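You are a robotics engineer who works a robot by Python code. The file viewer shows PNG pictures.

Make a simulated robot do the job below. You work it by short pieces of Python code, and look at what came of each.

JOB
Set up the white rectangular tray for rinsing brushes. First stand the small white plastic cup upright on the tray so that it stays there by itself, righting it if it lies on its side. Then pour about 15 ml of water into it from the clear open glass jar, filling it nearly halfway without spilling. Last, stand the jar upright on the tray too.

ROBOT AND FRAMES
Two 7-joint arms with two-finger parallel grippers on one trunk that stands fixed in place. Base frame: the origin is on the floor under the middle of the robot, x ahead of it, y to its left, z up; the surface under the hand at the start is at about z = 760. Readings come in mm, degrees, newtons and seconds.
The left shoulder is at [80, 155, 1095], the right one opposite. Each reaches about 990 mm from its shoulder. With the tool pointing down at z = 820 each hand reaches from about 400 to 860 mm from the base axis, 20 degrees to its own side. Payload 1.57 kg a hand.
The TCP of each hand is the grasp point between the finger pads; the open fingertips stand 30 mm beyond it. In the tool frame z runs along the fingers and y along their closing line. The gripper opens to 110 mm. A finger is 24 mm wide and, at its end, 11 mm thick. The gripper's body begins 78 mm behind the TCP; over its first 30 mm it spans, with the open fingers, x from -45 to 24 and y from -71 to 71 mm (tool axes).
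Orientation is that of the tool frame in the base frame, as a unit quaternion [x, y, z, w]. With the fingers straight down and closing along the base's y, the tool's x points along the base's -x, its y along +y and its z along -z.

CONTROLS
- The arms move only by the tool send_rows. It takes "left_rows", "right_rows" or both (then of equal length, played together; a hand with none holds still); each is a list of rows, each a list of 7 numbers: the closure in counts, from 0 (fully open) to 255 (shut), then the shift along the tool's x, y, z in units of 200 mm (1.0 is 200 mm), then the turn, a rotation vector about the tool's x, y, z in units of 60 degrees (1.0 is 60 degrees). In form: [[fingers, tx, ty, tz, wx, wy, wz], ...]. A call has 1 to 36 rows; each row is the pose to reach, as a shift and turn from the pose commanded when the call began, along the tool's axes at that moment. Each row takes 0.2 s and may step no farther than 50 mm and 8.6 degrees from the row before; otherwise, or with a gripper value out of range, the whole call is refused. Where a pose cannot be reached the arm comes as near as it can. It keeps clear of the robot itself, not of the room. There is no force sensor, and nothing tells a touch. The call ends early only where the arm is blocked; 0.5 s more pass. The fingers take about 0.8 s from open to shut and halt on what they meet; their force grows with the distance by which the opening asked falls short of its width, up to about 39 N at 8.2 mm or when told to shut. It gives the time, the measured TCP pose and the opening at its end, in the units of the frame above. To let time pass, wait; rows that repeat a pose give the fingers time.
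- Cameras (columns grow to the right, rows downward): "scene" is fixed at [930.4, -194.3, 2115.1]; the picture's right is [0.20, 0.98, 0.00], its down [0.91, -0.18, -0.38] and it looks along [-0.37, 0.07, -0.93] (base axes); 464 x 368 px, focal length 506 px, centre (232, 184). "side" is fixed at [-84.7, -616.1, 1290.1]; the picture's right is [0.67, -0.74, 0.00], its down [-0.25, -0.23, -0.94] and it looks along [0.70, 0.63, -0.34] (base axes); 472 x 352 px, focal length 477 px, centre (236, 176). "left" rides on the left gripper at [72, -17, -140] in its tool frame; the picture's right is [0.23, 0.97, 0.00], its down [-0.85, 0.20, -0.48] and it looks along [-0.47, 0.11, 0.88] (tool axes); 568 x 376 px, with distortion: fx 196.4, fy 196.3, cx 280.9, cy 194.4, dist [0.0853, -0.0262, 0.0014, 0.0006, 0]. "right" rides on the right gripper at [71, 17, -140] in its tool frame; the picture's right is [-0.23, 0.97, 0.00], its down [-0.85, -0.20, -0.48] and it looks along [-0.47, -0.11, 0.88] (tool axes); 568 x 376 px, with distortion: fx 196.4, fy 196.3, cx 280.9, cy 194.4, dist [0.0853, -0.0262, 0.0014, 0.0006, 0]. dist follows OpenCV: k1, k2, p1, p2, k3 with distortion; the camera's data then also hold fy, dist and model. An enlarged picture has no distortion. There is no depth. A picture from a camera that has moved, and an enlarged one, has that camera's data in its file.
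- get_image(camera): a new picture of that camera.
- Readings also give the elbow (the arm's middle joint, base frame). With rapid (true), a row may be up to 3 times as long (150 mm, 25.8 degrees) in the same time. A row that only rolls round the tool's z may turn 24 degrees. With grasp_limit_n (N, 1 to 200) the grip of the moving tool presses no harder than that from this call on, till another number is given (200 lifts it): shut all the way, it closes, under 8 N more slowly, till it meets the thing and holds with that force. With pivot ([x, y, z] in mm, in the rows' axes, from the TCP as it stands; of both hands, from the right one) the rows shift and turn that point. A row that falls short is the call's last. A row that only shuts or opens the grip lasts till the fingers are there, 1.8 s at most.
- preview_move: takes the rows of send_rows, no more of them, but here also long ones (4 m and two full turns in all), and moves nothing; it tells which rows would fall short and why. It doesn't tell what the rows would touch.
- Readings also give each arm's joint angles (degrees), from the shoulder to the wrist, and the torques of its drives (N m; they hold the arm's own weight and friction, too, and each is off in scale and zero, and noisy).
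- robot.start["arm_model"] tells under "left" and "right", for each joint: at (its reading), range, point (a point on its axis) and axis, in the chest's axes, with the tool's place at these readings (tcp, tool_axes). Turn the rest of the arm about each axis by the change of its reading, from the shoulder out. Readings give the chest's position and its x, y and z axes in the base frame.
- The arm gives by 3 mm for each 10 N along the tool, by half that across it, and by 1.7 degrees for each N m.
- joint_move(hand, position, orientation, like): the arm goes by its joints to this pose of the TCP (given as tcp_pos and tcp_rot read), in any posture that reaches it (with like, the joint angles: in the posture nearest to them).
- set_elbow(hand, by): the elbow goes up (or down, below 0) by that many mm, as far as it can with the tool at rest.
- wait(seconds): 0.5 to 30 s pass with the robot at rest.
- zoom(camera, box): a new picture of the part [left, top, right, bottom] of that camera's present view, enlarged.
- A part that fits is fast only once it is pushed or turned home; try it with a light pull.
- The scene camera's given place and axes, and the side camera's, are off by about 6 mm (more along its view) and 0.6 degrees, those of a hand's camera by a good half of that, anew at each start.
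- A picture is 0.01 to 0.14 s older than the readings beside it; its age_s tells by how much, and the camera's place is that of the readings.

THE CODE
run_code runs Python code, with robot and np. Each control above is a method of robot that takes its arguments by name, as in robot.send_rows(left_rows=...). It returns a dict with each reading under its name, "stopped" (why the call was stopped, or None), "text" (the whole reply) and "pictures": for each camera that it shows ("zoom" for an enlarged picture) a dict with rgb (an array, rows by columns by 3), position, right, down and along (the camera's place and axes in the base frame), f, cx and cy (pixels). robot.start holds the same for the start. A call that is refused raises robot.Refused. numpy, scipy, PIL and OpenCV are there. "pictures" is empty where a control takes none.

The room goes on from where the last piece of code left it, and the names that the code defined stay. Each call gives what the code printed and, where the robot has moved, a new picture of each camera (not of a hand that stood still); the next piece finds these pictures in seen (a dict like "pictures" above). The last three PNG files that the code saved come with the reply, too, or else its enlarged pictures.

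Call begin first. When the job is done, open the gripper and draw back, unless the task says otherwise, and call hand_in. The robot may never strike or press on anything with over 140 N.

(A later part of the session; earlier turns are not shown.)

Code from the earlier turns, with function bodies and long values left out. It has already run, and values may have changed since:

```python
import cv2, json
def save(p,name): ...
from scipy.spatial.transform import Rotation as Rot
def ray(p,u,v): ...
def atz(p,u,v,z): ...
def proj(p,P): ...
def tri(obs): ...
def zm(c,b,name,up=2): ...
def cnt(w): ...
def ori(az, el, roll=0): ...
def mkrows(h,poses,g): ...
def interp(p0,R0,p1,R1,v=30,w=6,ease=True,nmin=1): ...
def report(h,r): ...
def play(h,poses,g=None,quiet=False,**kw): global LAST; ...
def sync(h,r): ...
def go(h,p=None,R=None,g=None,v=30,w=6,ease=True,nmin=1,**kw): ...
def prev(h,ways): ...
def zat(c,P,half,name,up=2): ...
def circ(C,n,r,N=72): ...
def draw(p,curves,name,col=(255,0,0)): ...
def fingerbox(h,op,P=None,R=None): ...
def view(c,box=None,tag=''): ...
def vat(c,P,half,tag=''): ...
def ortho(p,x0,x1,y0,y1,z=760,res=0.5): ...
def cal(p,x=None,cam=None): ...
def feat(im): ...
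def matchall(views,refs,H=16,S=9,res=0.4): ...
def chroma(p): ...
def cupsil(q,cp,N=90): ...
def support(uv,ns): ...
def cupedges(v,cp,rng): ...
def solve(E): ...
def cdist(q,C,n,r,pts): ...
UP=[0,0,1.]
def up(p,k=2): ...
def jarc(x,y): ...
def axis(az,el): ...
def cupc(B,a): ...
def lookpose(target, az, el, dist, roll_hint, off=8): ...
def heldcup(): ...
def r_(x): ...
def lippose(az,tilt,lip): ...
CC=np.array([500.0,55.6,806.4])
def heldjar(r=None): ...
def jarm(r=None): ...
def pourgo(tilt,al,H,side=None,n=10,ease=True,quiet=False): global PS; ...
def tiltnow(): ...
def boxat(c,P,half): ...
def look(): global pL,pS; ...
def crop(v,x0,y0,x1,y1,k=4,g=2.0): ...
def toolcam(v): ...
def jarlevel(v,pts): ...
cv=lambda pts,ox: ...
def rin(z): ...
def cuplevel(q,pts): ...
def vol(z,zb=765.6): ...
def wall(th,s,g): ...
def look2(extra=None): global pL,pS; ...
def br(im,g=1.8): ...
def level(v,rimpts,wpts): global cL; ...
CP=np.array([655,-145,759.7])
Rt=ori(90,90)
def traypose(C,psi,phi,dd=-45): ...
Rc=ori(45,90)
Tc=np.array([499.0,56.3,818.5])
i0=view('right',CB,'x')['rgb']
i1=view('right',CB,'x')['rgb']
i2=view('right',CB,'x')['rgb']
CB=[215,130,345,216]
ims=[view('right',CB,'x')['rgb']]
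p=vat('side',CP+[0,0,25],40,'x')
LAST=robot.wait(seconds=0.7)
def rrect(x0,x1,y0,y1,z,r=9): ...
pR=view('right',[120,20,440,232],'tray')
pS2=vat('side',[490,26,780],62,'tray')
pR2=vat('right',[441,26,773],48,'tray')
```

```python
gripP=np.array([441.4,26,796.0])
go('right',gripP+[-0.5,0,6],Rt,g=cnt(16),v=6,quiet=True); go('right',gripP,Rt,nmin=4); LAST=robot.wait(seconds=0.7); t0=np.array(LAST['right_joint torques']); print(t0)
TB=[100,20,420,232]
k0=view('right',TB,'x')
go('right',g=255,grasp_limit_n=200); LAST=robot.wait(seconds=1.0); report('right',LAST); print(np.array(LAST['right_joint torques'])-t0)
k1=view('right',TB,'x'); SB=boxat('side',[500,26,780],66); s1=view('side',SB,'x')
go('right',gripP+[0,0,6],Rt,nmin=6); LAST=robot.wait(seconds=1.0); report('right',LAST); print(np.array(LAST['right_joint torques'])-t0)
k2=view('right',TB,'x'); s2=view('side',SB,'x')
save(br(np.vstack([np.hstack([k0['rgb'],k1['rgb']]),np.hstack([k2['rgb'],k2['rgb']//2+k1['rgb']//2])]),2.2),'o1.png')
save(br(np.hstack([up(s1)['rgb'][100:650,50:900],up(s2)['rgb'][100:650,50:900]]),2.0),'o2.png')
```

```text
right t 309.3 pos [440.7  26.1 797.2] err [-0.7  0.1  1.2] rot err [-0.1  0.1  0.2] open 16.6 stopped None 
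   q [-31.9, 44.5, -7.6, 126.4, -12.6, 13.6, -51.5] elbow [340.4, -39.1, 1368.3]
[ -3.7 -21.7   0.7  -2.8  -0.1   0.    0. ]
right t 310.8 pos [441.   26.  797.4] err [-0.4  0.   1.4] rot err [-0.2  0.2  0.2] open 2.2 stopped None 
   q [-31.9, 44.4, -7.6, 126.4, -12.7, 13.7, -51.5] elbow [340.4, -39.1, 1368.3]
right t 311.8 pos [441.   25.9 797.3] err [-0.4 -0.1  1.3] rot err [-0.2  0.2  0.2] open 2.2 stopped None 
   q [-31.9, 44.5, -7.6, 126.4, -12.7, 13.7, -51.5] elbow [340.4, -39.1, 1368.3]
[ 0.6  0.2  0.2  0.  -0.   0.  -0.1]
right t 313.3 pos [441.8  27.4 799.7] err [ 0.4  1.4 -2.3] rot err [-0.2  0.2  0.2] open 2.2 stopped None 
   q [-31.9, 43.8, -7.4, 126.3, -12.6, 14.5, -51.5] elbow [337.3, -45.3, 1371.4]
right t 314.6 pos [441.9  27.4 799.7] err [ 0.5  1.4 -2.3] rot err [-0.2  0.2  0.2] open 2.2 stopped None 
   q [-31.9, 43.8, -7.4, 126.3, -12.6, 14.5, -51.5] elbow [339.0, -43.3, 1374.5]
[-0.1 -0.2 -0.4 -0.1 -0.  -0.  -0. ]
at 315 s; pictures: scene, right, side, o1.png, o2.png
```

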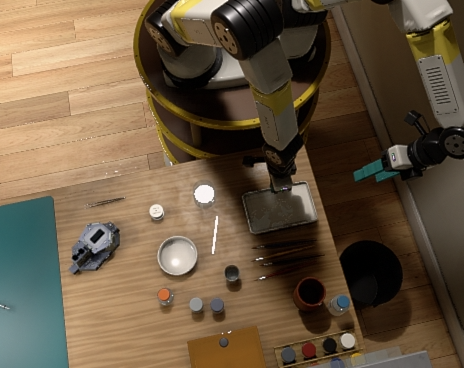

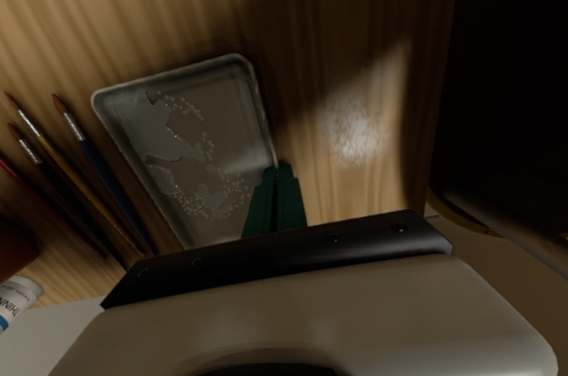

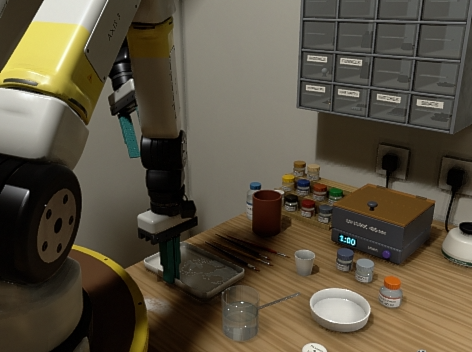

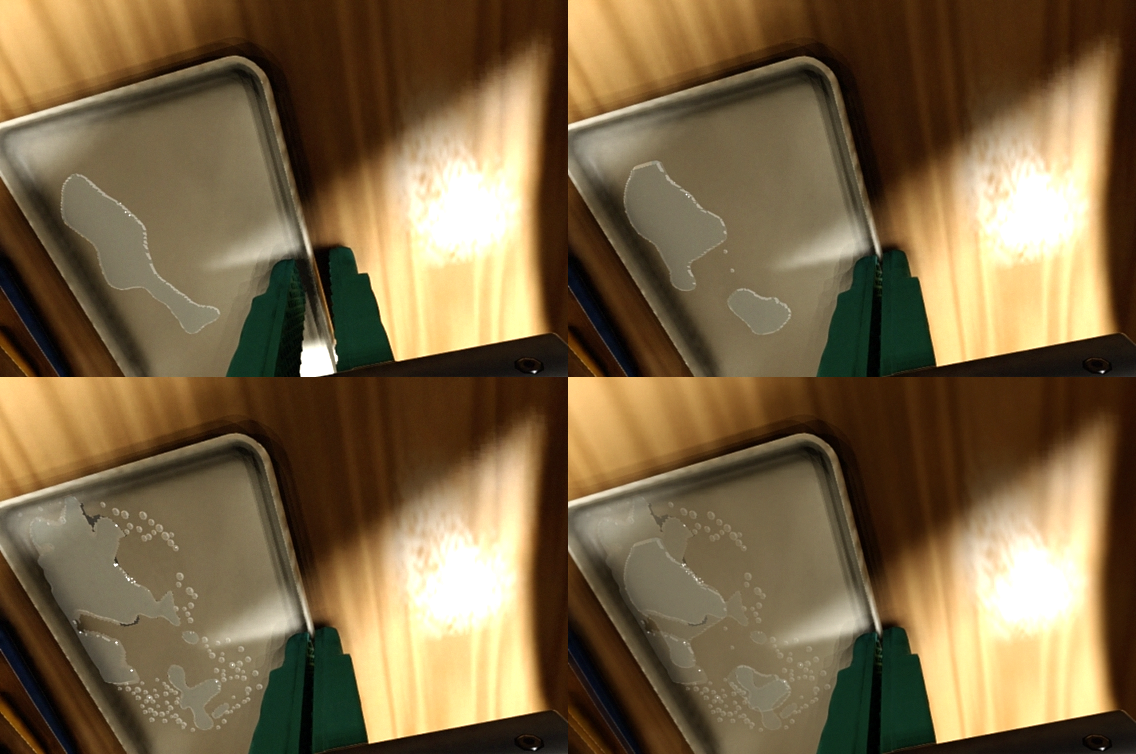

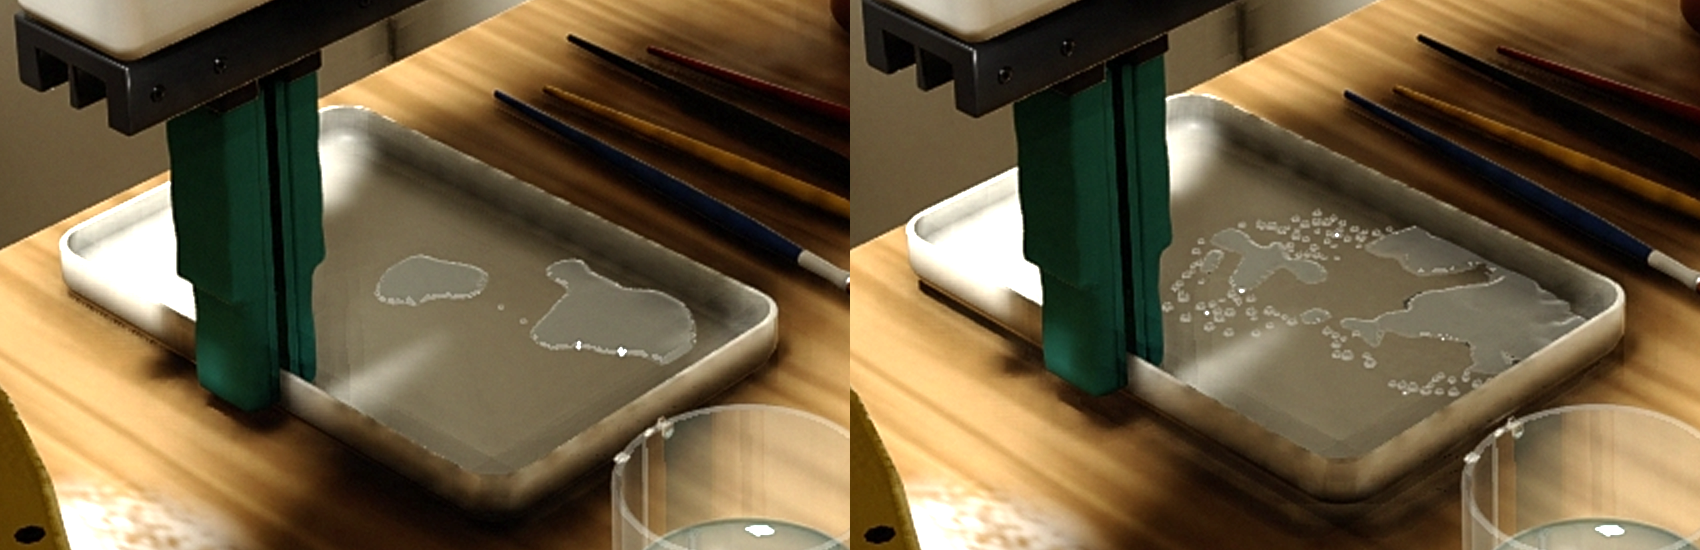

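```python
corner=np.array([557.5,-66.5,769.]); gripP=np.array([441.4,26,797.0])
TS=np.array([*(corner+[0,0,5]),0,0,-45.])
def traygo(C,psi,phi,dd=-45,n=15,ease=True,quiet=False):
    global TS
    t1=np.array([*C,psi,phi,dd],float); s=np.arange(1,n+1)/n
    if ease:s=s*s*(3-2*s)
    poses=[]
    for k in s:
        t=TS+(t1-TS)*k; poses.append(traypose(t[:3],t[3],t[4],t[5])[:2])
    TS=t1; return play('right',poses,quiet=quiet)
def trayoutline():
    P=np.array(LAST['right_tcp_pos']);R=Rot.from_quat(LAST['right_tcp_rot']); Q=R*Rt.inv()
    return [P+Q.apply(rrect(440.3,561,-70,120.5,z)-gripP) for z in (774.5,759.7)]
traygo(corner+[0,0,30],0,8,n=16); LAST=robot.wait(seconds=3)
k3=view('right',[70,30,330,202+20],'x'); save(br(up(k3)['rgb'],2.0),'o1.png')
p=vat('side',[500,26,810],66,'x'); p['rgb']=br(p['rgb'],1.6); draw(up(cal(p)),trayoutline(),'o2')
```

```text
right t 318.2 pos [444.3  23.6 847.6] err [-0.9  1.4  0.3] rot err [ 0.1 -0.1  0.1] open 2.2 stopped None 
   q [-19.6, 37.2, 2.1, 124.6, -6.0, 24.6, -62.8] elbow [334.3, -111.9, 1395.1]
at 322 s; pictures: scene, right, side, o1.png, o2.png
```

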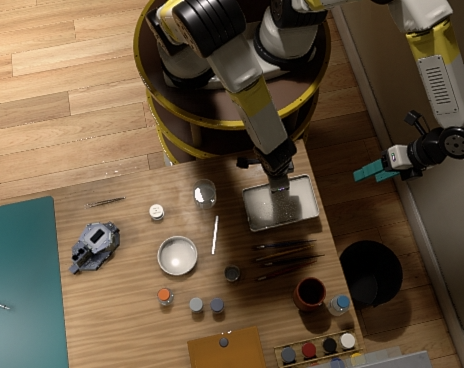

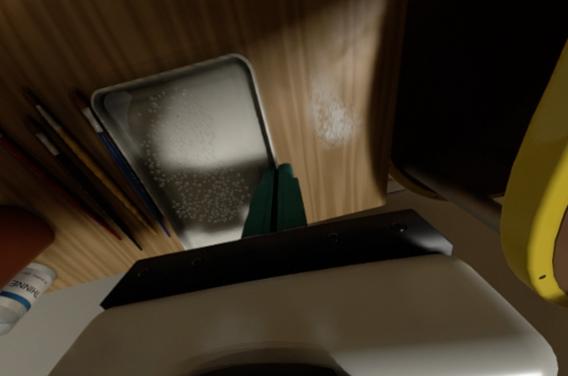

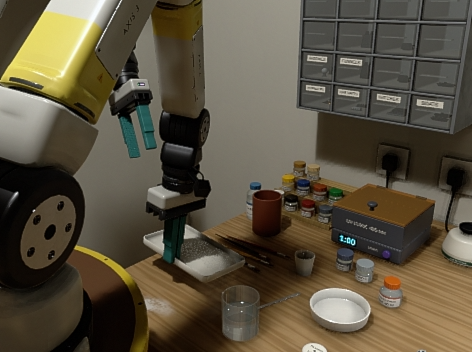

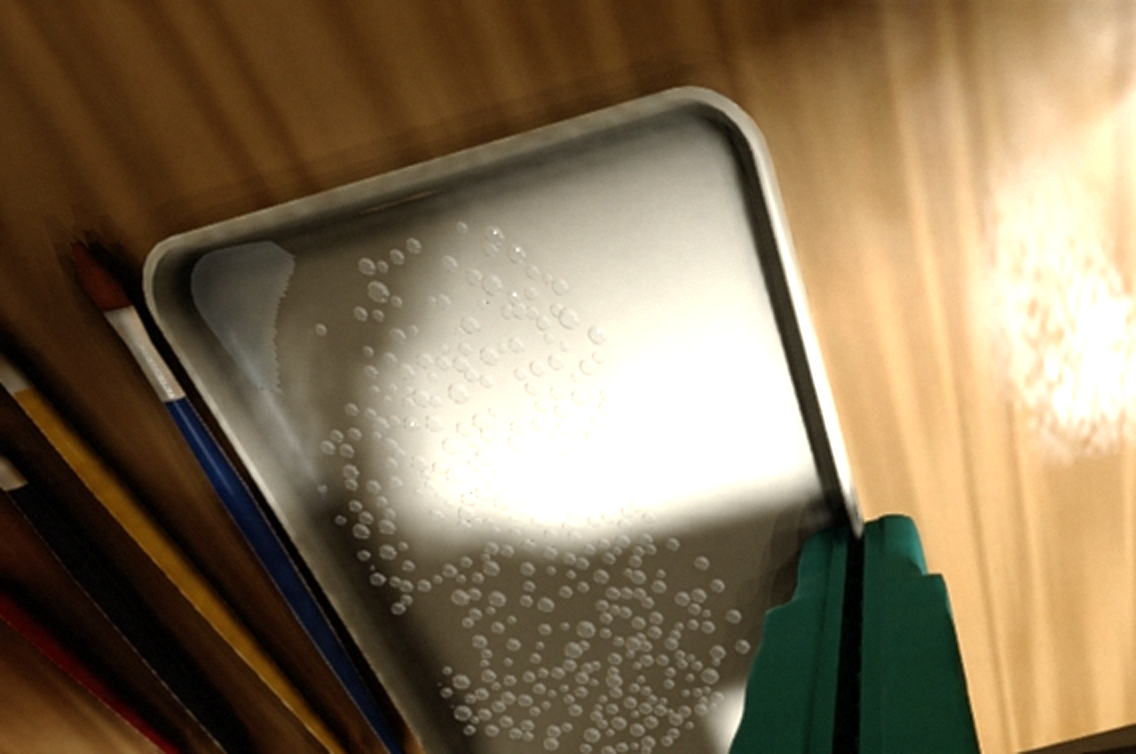

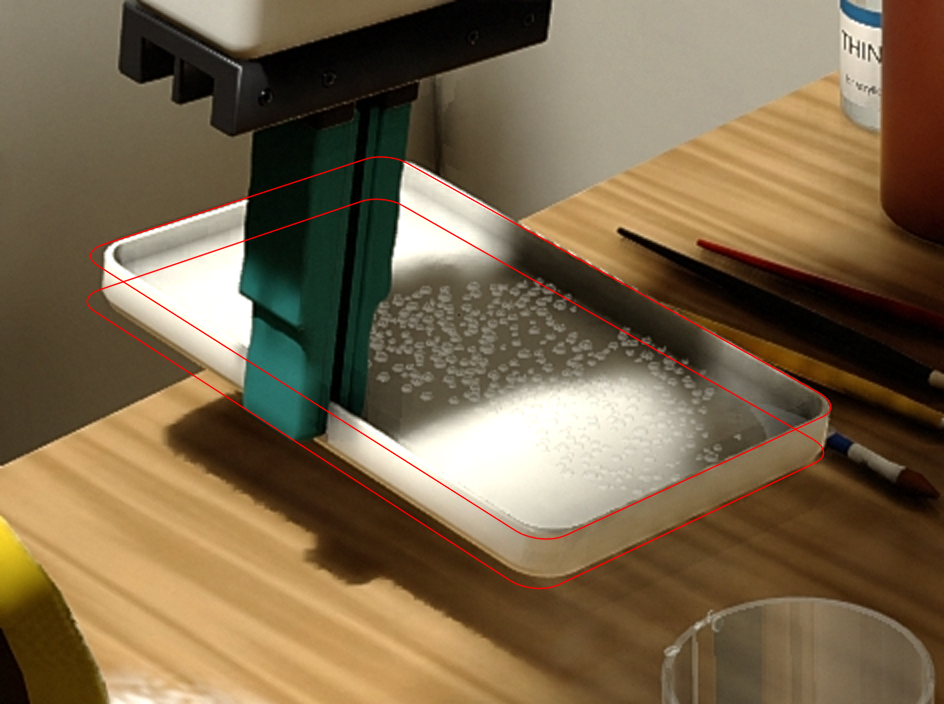

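```python
traygo([550,-70,856],0,8,n=12,quiet=True)
traygo([425,-168,853],-30,8,n=30); LAST=robot.wait(seconds=1.5)
JPm=np.array([425,-170.5,830.3])
kk=view('right',[40,20,340,219],'x'); kk['rgb']=br(kk['rgb'],1.7); draw(up(cal(kk)),[circ(JPm,UP,32.2)],'o1')
p=vat('side',[425,-150,840],70,'x'); p['rgb']=br(p['rgb'],1.5); draw(up(cal(p)),trayoutline()+[circ(JPm,UP,32.2)],'o2')
p=vat('scene',[425,-150,840],45,'x'); p['rgb']=br(p['rgb'],1.3); draw(up(cal(p)),trayoutline()+[circ(JPm,UP,32.2)],'o3')
```

```text
right t 331.1 pos [371.4 -34.1 901.5] err [-0.7  0.9  0.2] rot err [-0.2 -0.2  0.2] open 2.2 stopped None 
   q [-21.4, 20.2, -4.1, 142.6, 1.1, 19.3, -43.6] elbow [239.0, -154.3, 1457.0]
at 333 s; pictures: scene, right, side, o1.png, o2.png, o3.png
```

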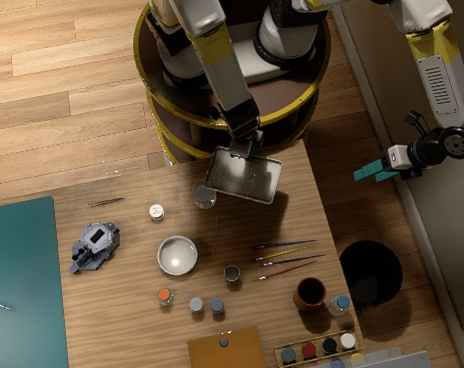

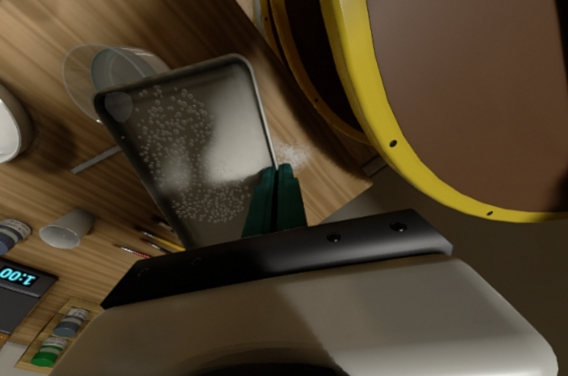

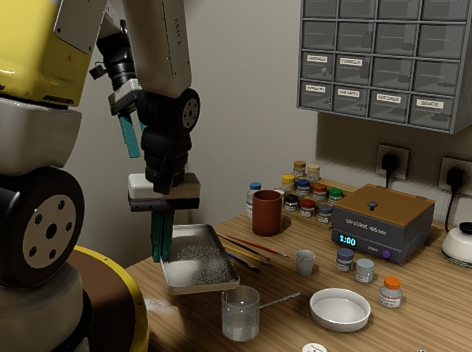

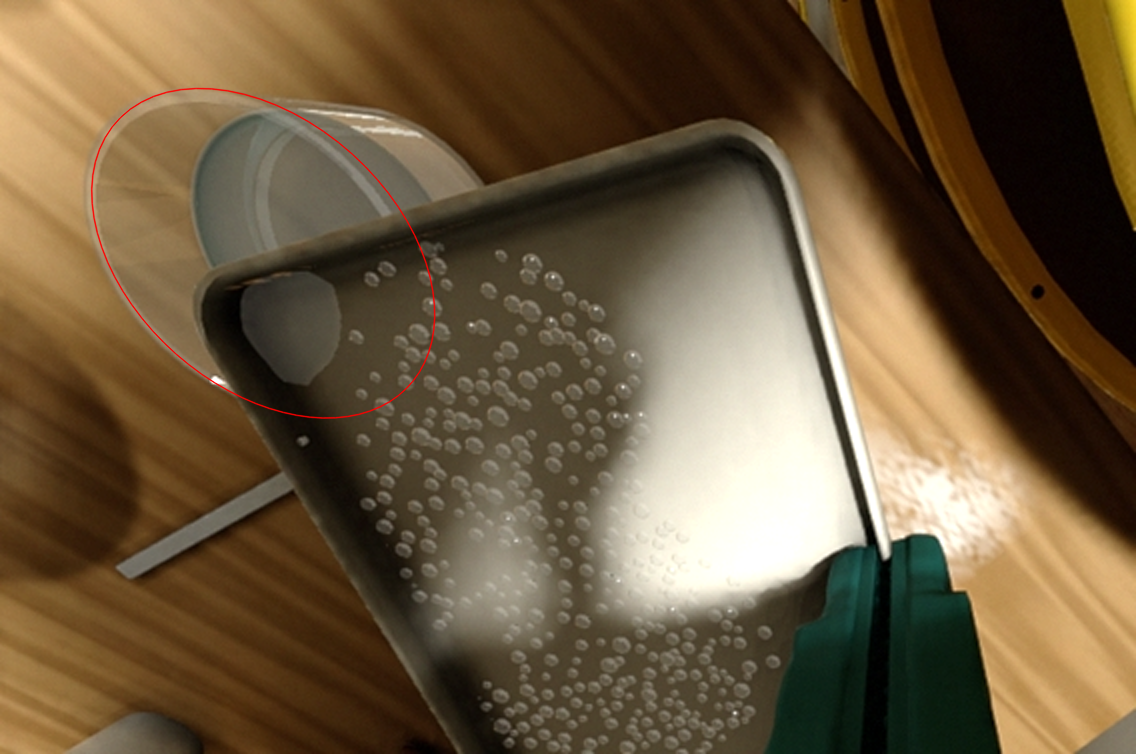

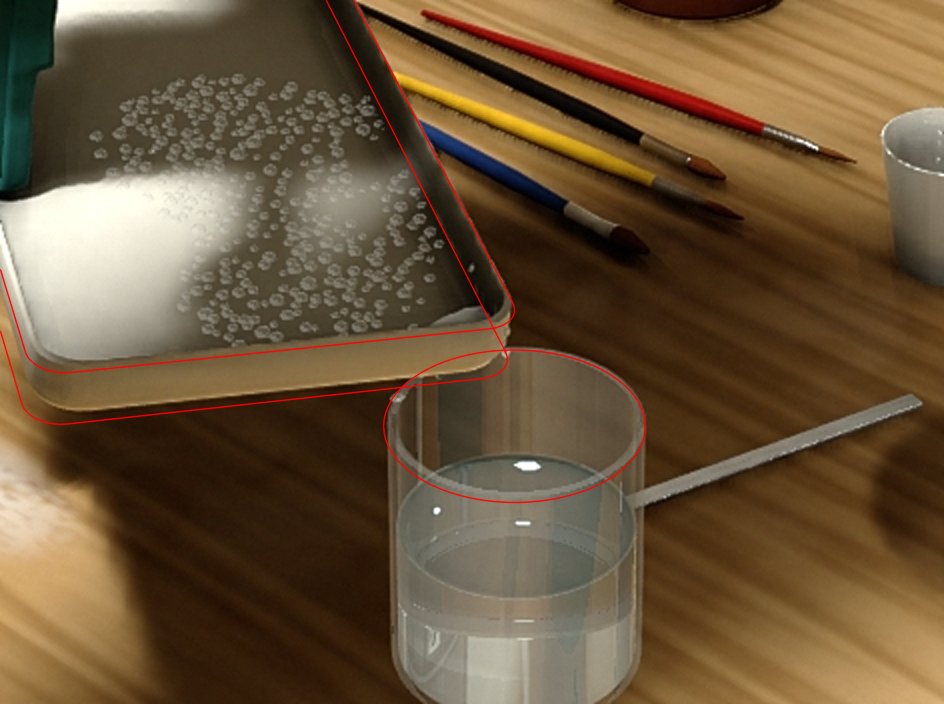

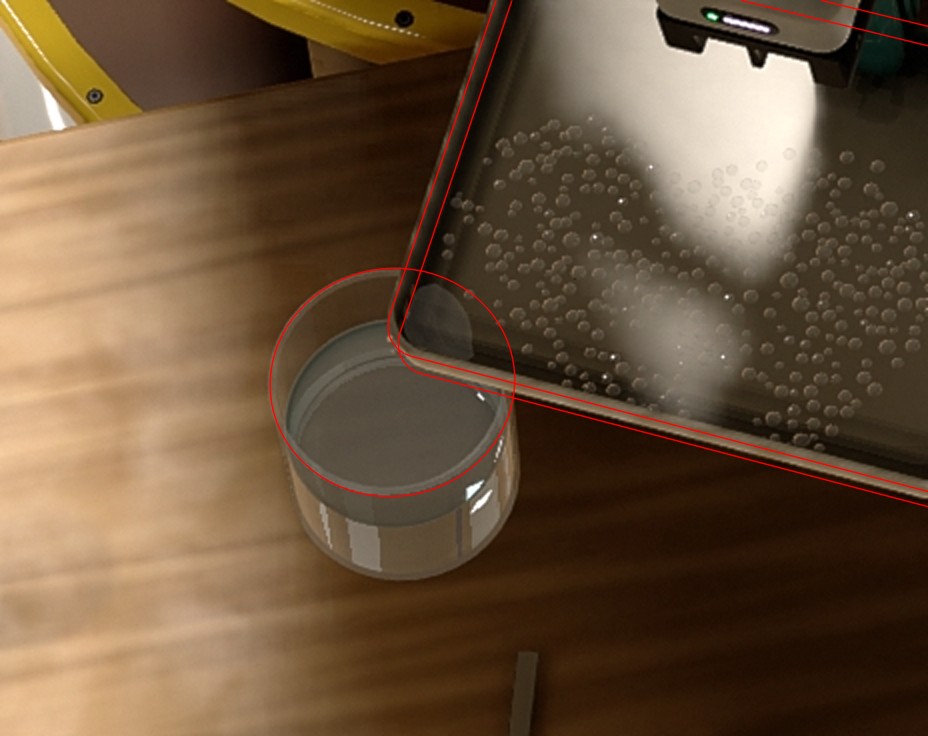

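```python
p=vat('side',[520,-90,760],45,'x'); save(br(up(p)['rgb'],1.7),'o1.png')
p=vat('scene',[520,-100,760],39,'x'); save(br(up(p)['rgb'],1.7),'o2.png')
p=vat('side',[425,-168,845],30,'x'); save(br(up(p)['rgb'],1.7),'o3.png')
```

```text
at 333 s; pictures: o1.png, o2.png, o3.png
```

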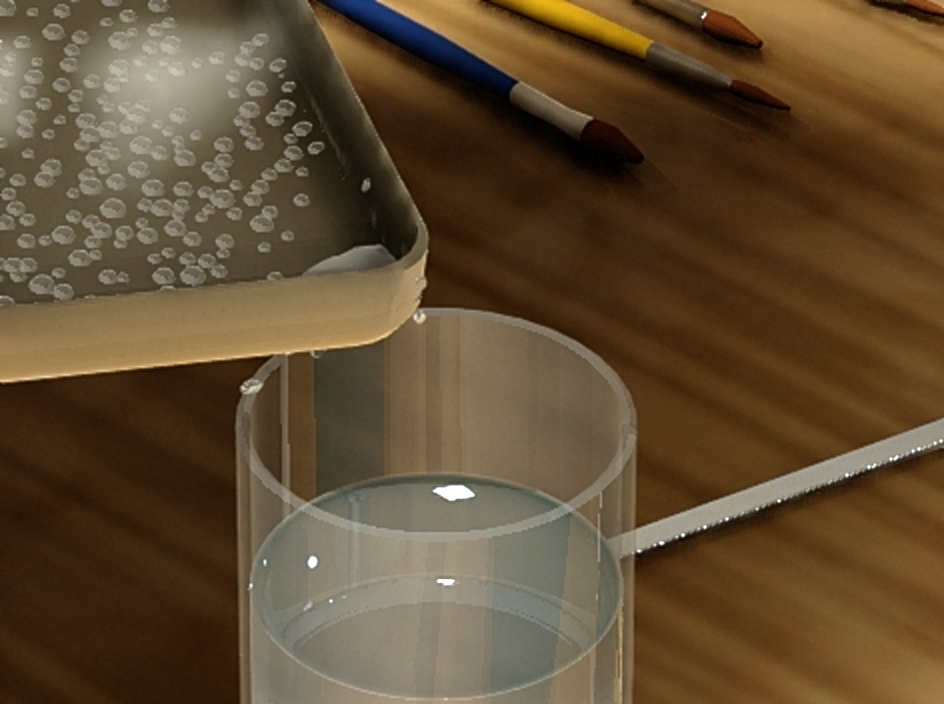

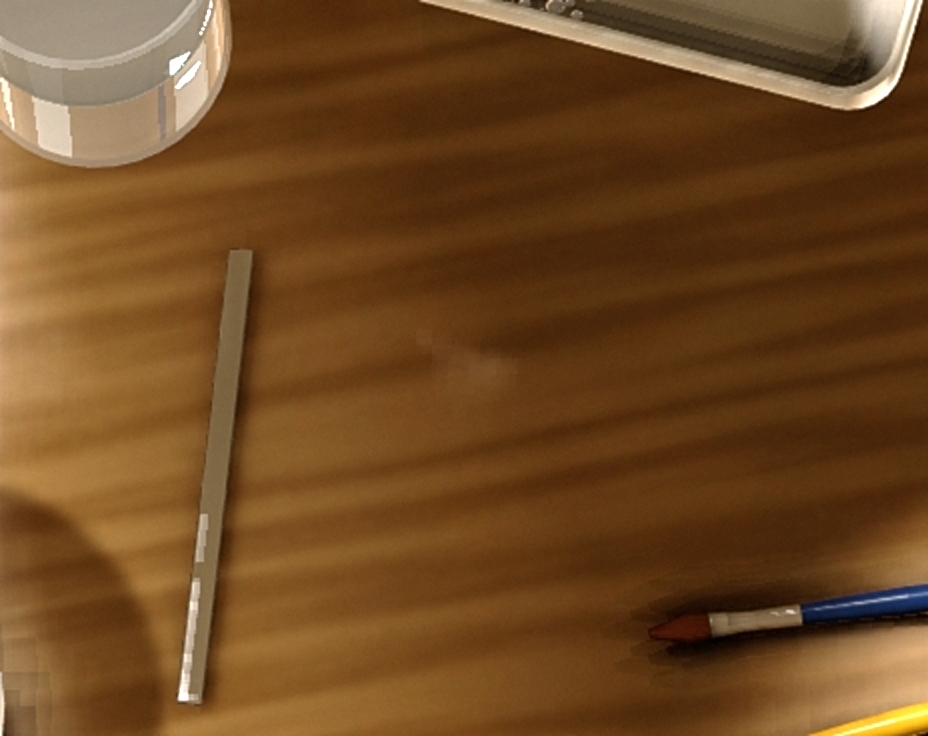

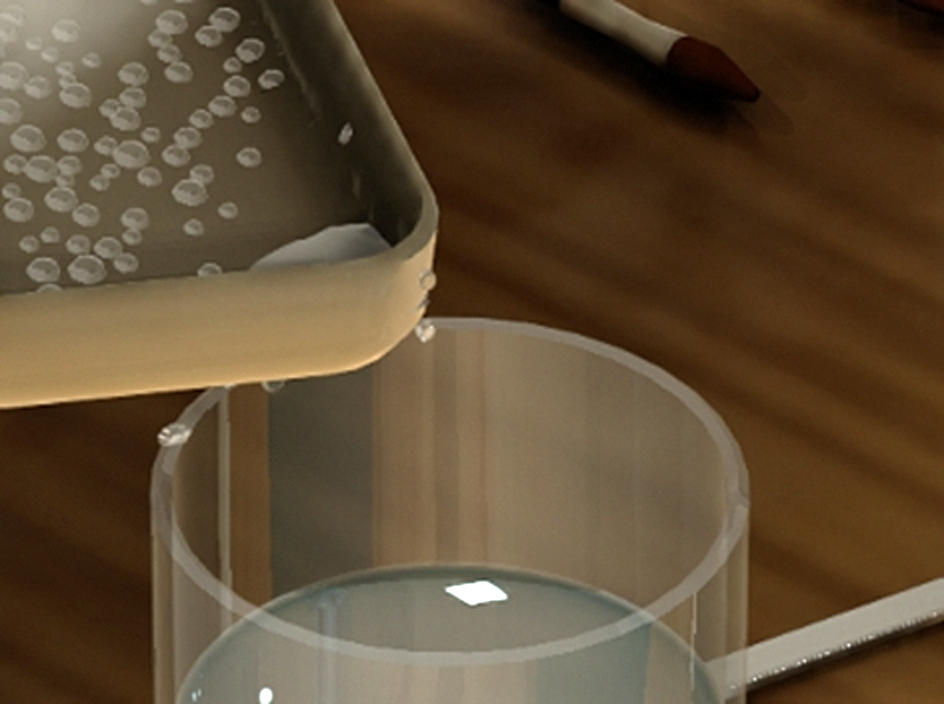

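```python
traygo([425,-168,842],-30,35,n=20); LAST=robot.wait(seconds=2)
TB=[60,30,330,209]
k0=view('right',TB,'x')
traygo([425,-168,836],-30,65,n=20); LAST=robot.wait(seconds=3)
k1=view('right',TB,'x')
save(br(np.hstack([up(k0)['rgb'][:,100:1000],up(k1)['rgb'][:,100:1000]]),1.7),'o1.png')
p=vat('side',[425,-150,870],100,'x'); save(br(up(p)['rgb'],1.5),'o2.png')
```

```text
right t 337.0 pos [382.  -70.6 948.6] err [ 0.2  0.5 -0.9] rot err [-0.4 -0.   0.2] open 2.2 stopped None 
   q [20.0, 18.2, 14.7, 137.4, 29.6, 40.4, -90.4] elbow [232.3, -259.7, 1442.8]
right t 344.9 pos [ 400.5 -135.8  981.3] err [ 1.2  0.8 -0.2] rot err [-0.1 -0.1  0.1] open 2.2 stopped None 
   q [38.5, 31.3, 13.4, 123.5, 34.1, 71.6, -108.1] elbow [271.2, -341.7, 1384.9]
at 349 s; pictures: scene, right, side, o1.png, o2.png
```

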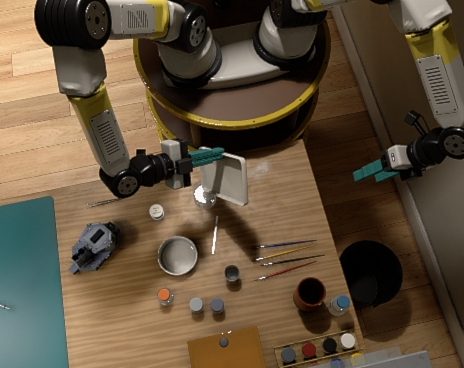

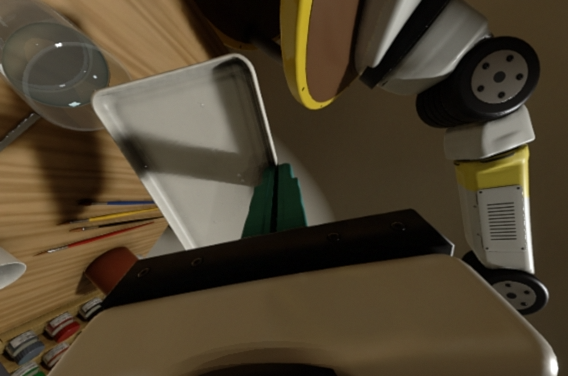

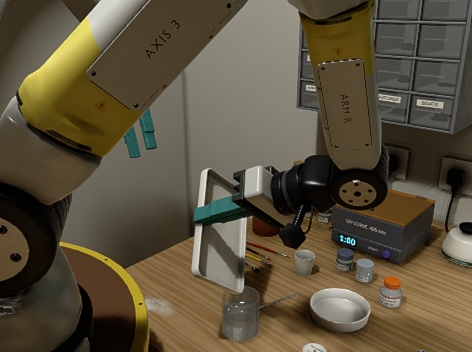

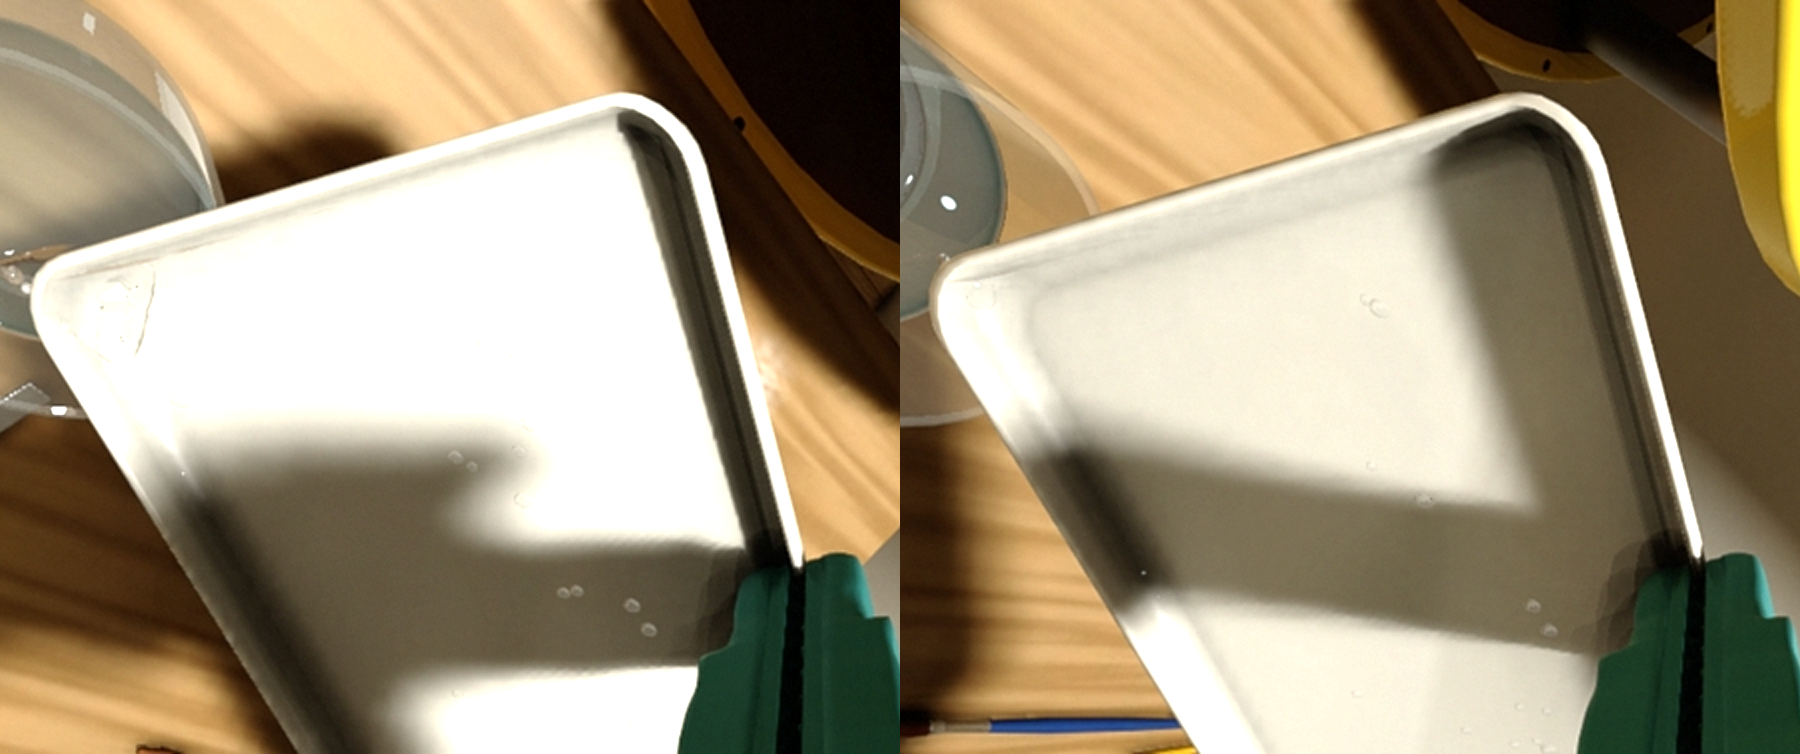

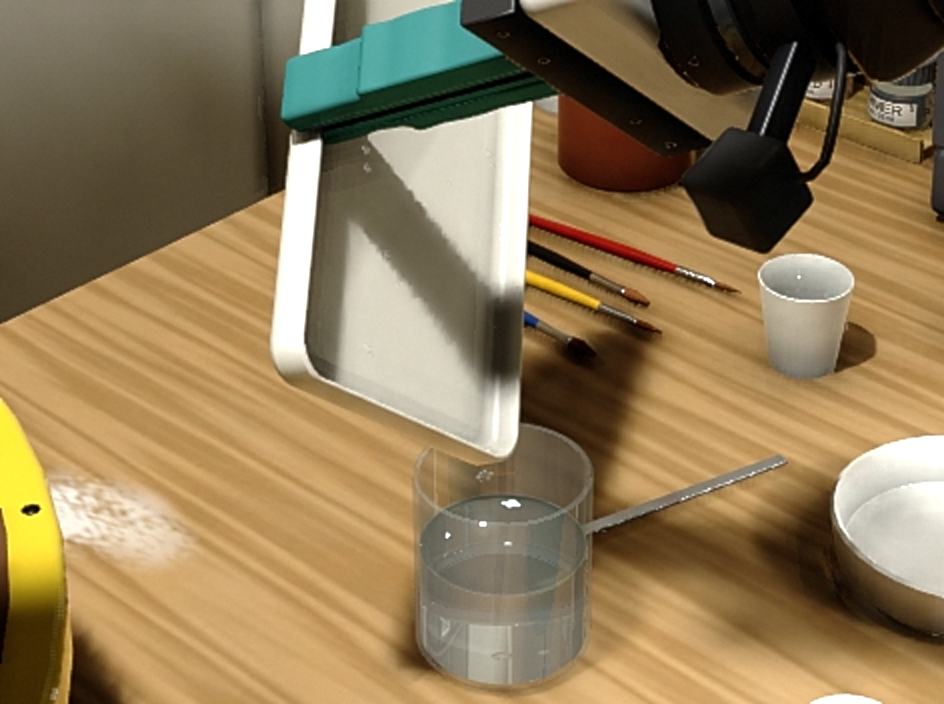

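```python
traygo([425,-167,836],-30,85,n=14); LAST=robot.wait(seconds=8)
k1=view('right',TB,'x'); save(br(up(k1)['rgb'],1.2),'o1.png')
p=vat('side',[425,-165,815],50,'x'); save(br(up(p)['rgb'],1.3),'o2.png')
p=vat('scene',[440,-140,780],50,'x'); save(br(up(p)['rgb'],1.2),'o3.png')
```

```text
right t 351.8 pos [ 412.4 -186.6  986.1] err [-0.4 -0.8  0.7] rot err [-0.1 -0.1  0.2] open 2.2 stopped None 
   q [44.8, 44.4, 12.5, 111.7, 34.3, 90.8, -111.2] elbow [299.8, -395.5, 1310.4]
at 360 s; pictures: scene, right, side, o1.png, o2.png, o3.png
```

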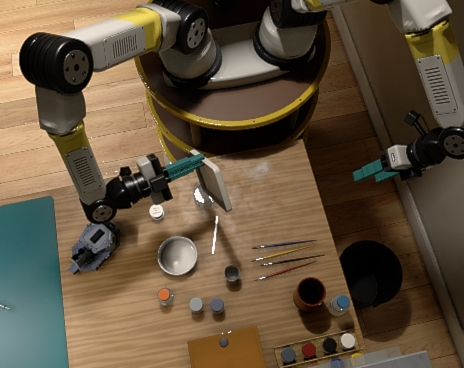

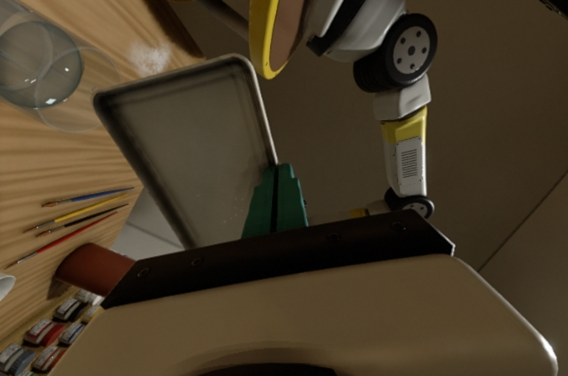

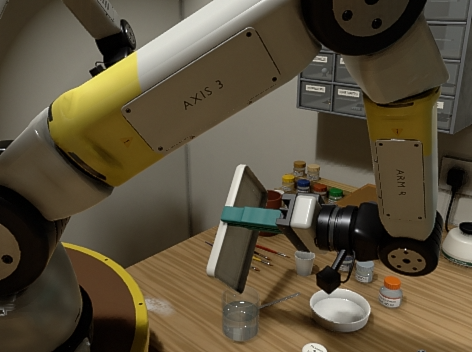

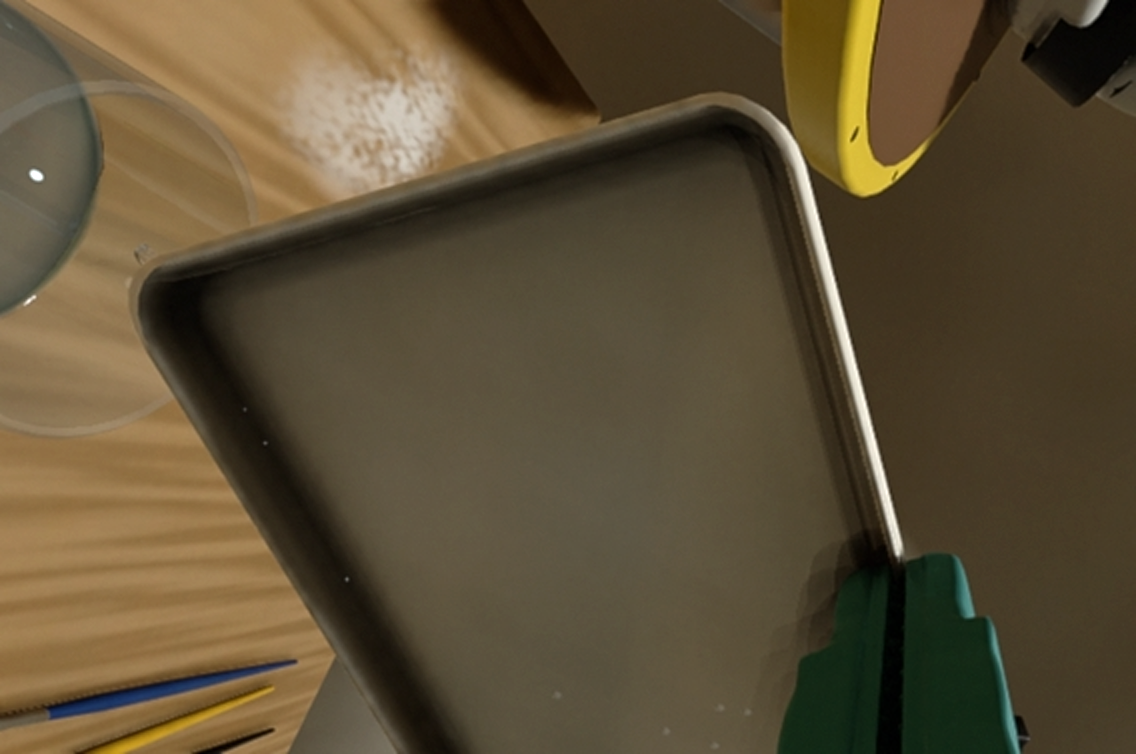

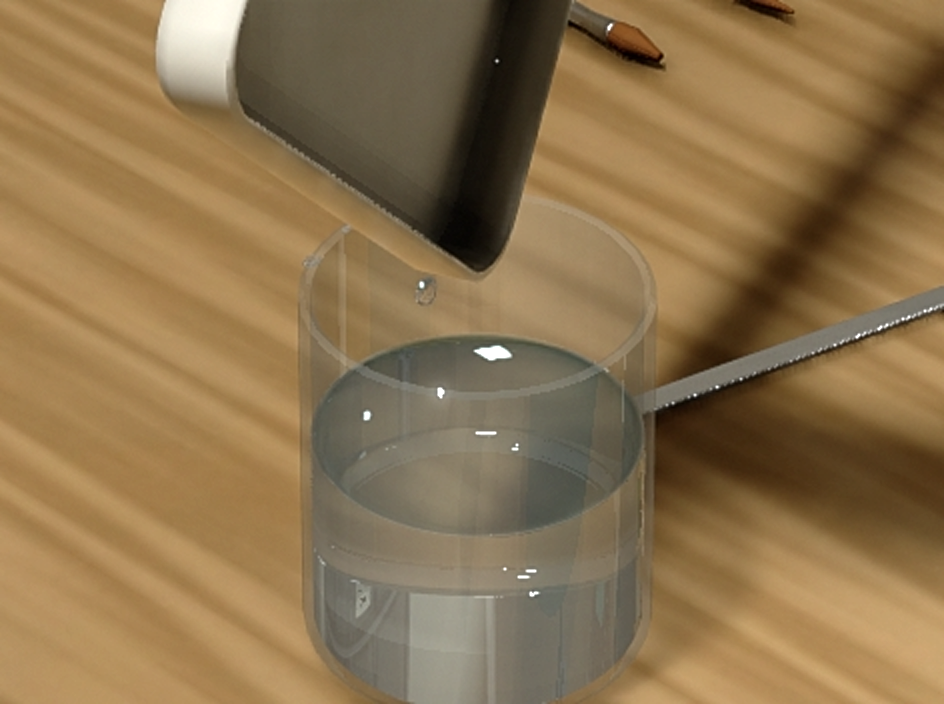

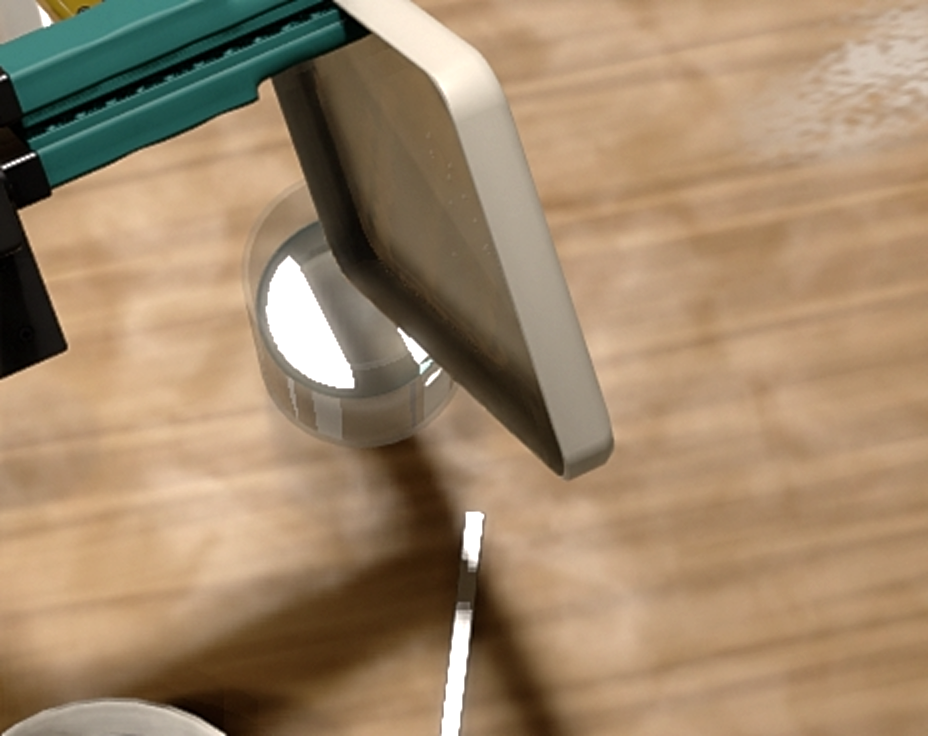

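```python
traygo([425,-168,843],-30,35,n=18,quiet=True)
traygo([430,-160,858],-30,5,n=14,quiet=True)
traygo([550,-70,856],0,0,n=22,quiet=True)
traygo(corner+[0,0,6],0,0,n=14); LAST=robot.wait(seconds=0.7); t0=np.array(LAST['right_joint torques'])
s1=view('side',SB,'x')
traygo(corner+[0,0,-0.8],0,0,n=6); LAST=robot.wait(seconds=0.7); print(np.array(LAST['right_joint torques'])-t0)
s2=view('side',SB,'x')
save(br(np.hstack([up(s1)['rgb'][100:650,50:900],up(s2)['rgb'][100:650,50:900]]),2.0),'o2.png')
```

```text
right t 375.9 pos [439.5  26.9 801.7] err [-1.9  0.9 -1.3] rot err [-0.  -0.2  0. ] open 2.2 stopped None 
   q [-30.5, 43.3, -5.7, 126.9, -18.1, 14.2, -46.0] elbow [338.4, -50.6, 1375.9]
right t 378.1 pos [441.3  27.4 795.1] err [-0.1  1.4 -1.1] rot err [-0.  -0.2  0. ] open 2.2 stopped None 
   q [-30.6, 44.3, -5.9, 126.5, -18.2, 13.7, -45.9] elbow [340.7, -45.1, 1371.0]
[ 0.3  0.1  0.1  0.2 -0.  -0.  -0. ]
at 379 s; pictures: scene, right, side, o2.png
```

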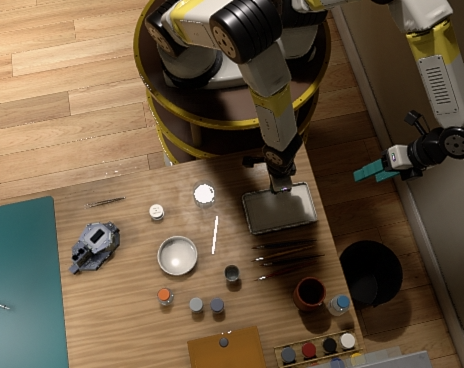

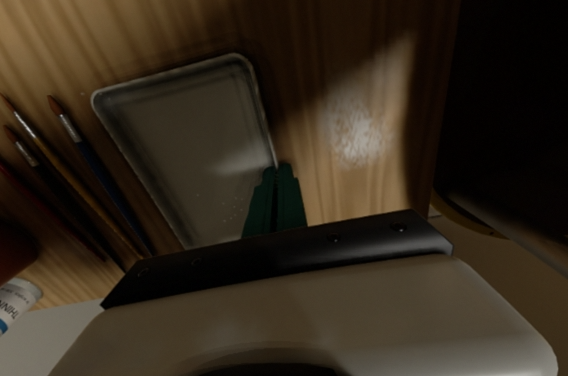

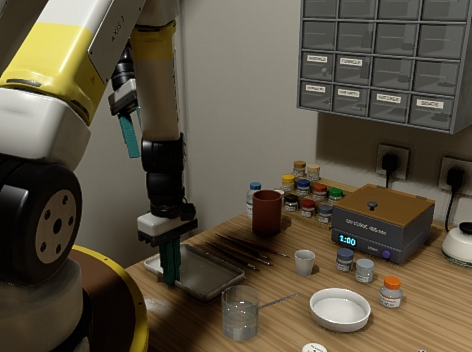

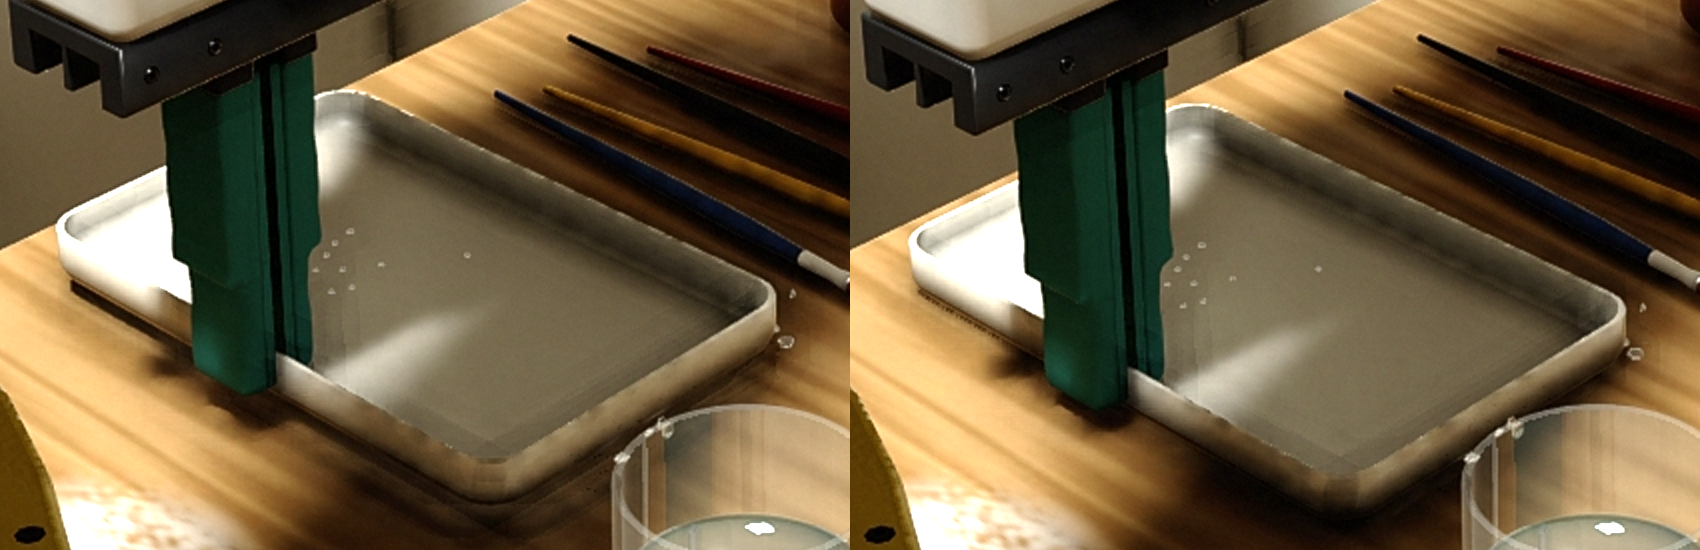

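```python
go('right',g=cnt(18),quiet=True); robot.wait(seconds=0.7)
go('right',[441.4,26,880],Rt,v=12,quiet=True)
go('right',[CP[0],CP[1],890],Rc,g=cnt(62),v=25,quiet=True)
go('right',[CP[0],CP[1],850],Rc,v=12); LAST=robot.wait(seconds=0.7)
CP2=np.array([655.5,-145,801.8])
p=vat('right',CP2,60,'x'); p['rgb']=br(p['rgb'],1.5); draw(up(cal(p)),[circ(CP2,UP,20.8)]+fingerbox('right',62),'o1')
p=vat('side',CP2+[0,0,10],45,'x'); p['rgb']=br(p['rgb'],1.5); draw(up(cal(p)),[circ(CP2,UP,20.8)]+fingerbox('right',62),'o2')
p=vat('scene',[500,26,770],50,'x'); draw(up(cal(p)),[rrect(440.3,561,-70,120.5,774.5)],'o3')
```

```text
right t 387.8 pos [ 655.9 -144.8  849.5] err [ 0.9  0.2 -0.5] rot err [-0.1  0.3  0.2] open 62.7 stopped None 
   q [-7.8, 47.9, -10.0, 91.7, -3.0, 41.0, -41.9] elbow [397.4, -155.1, 1331.4]
at 389 s; pictures: scene, right, side, o1.png, o2.png, o3.png
```

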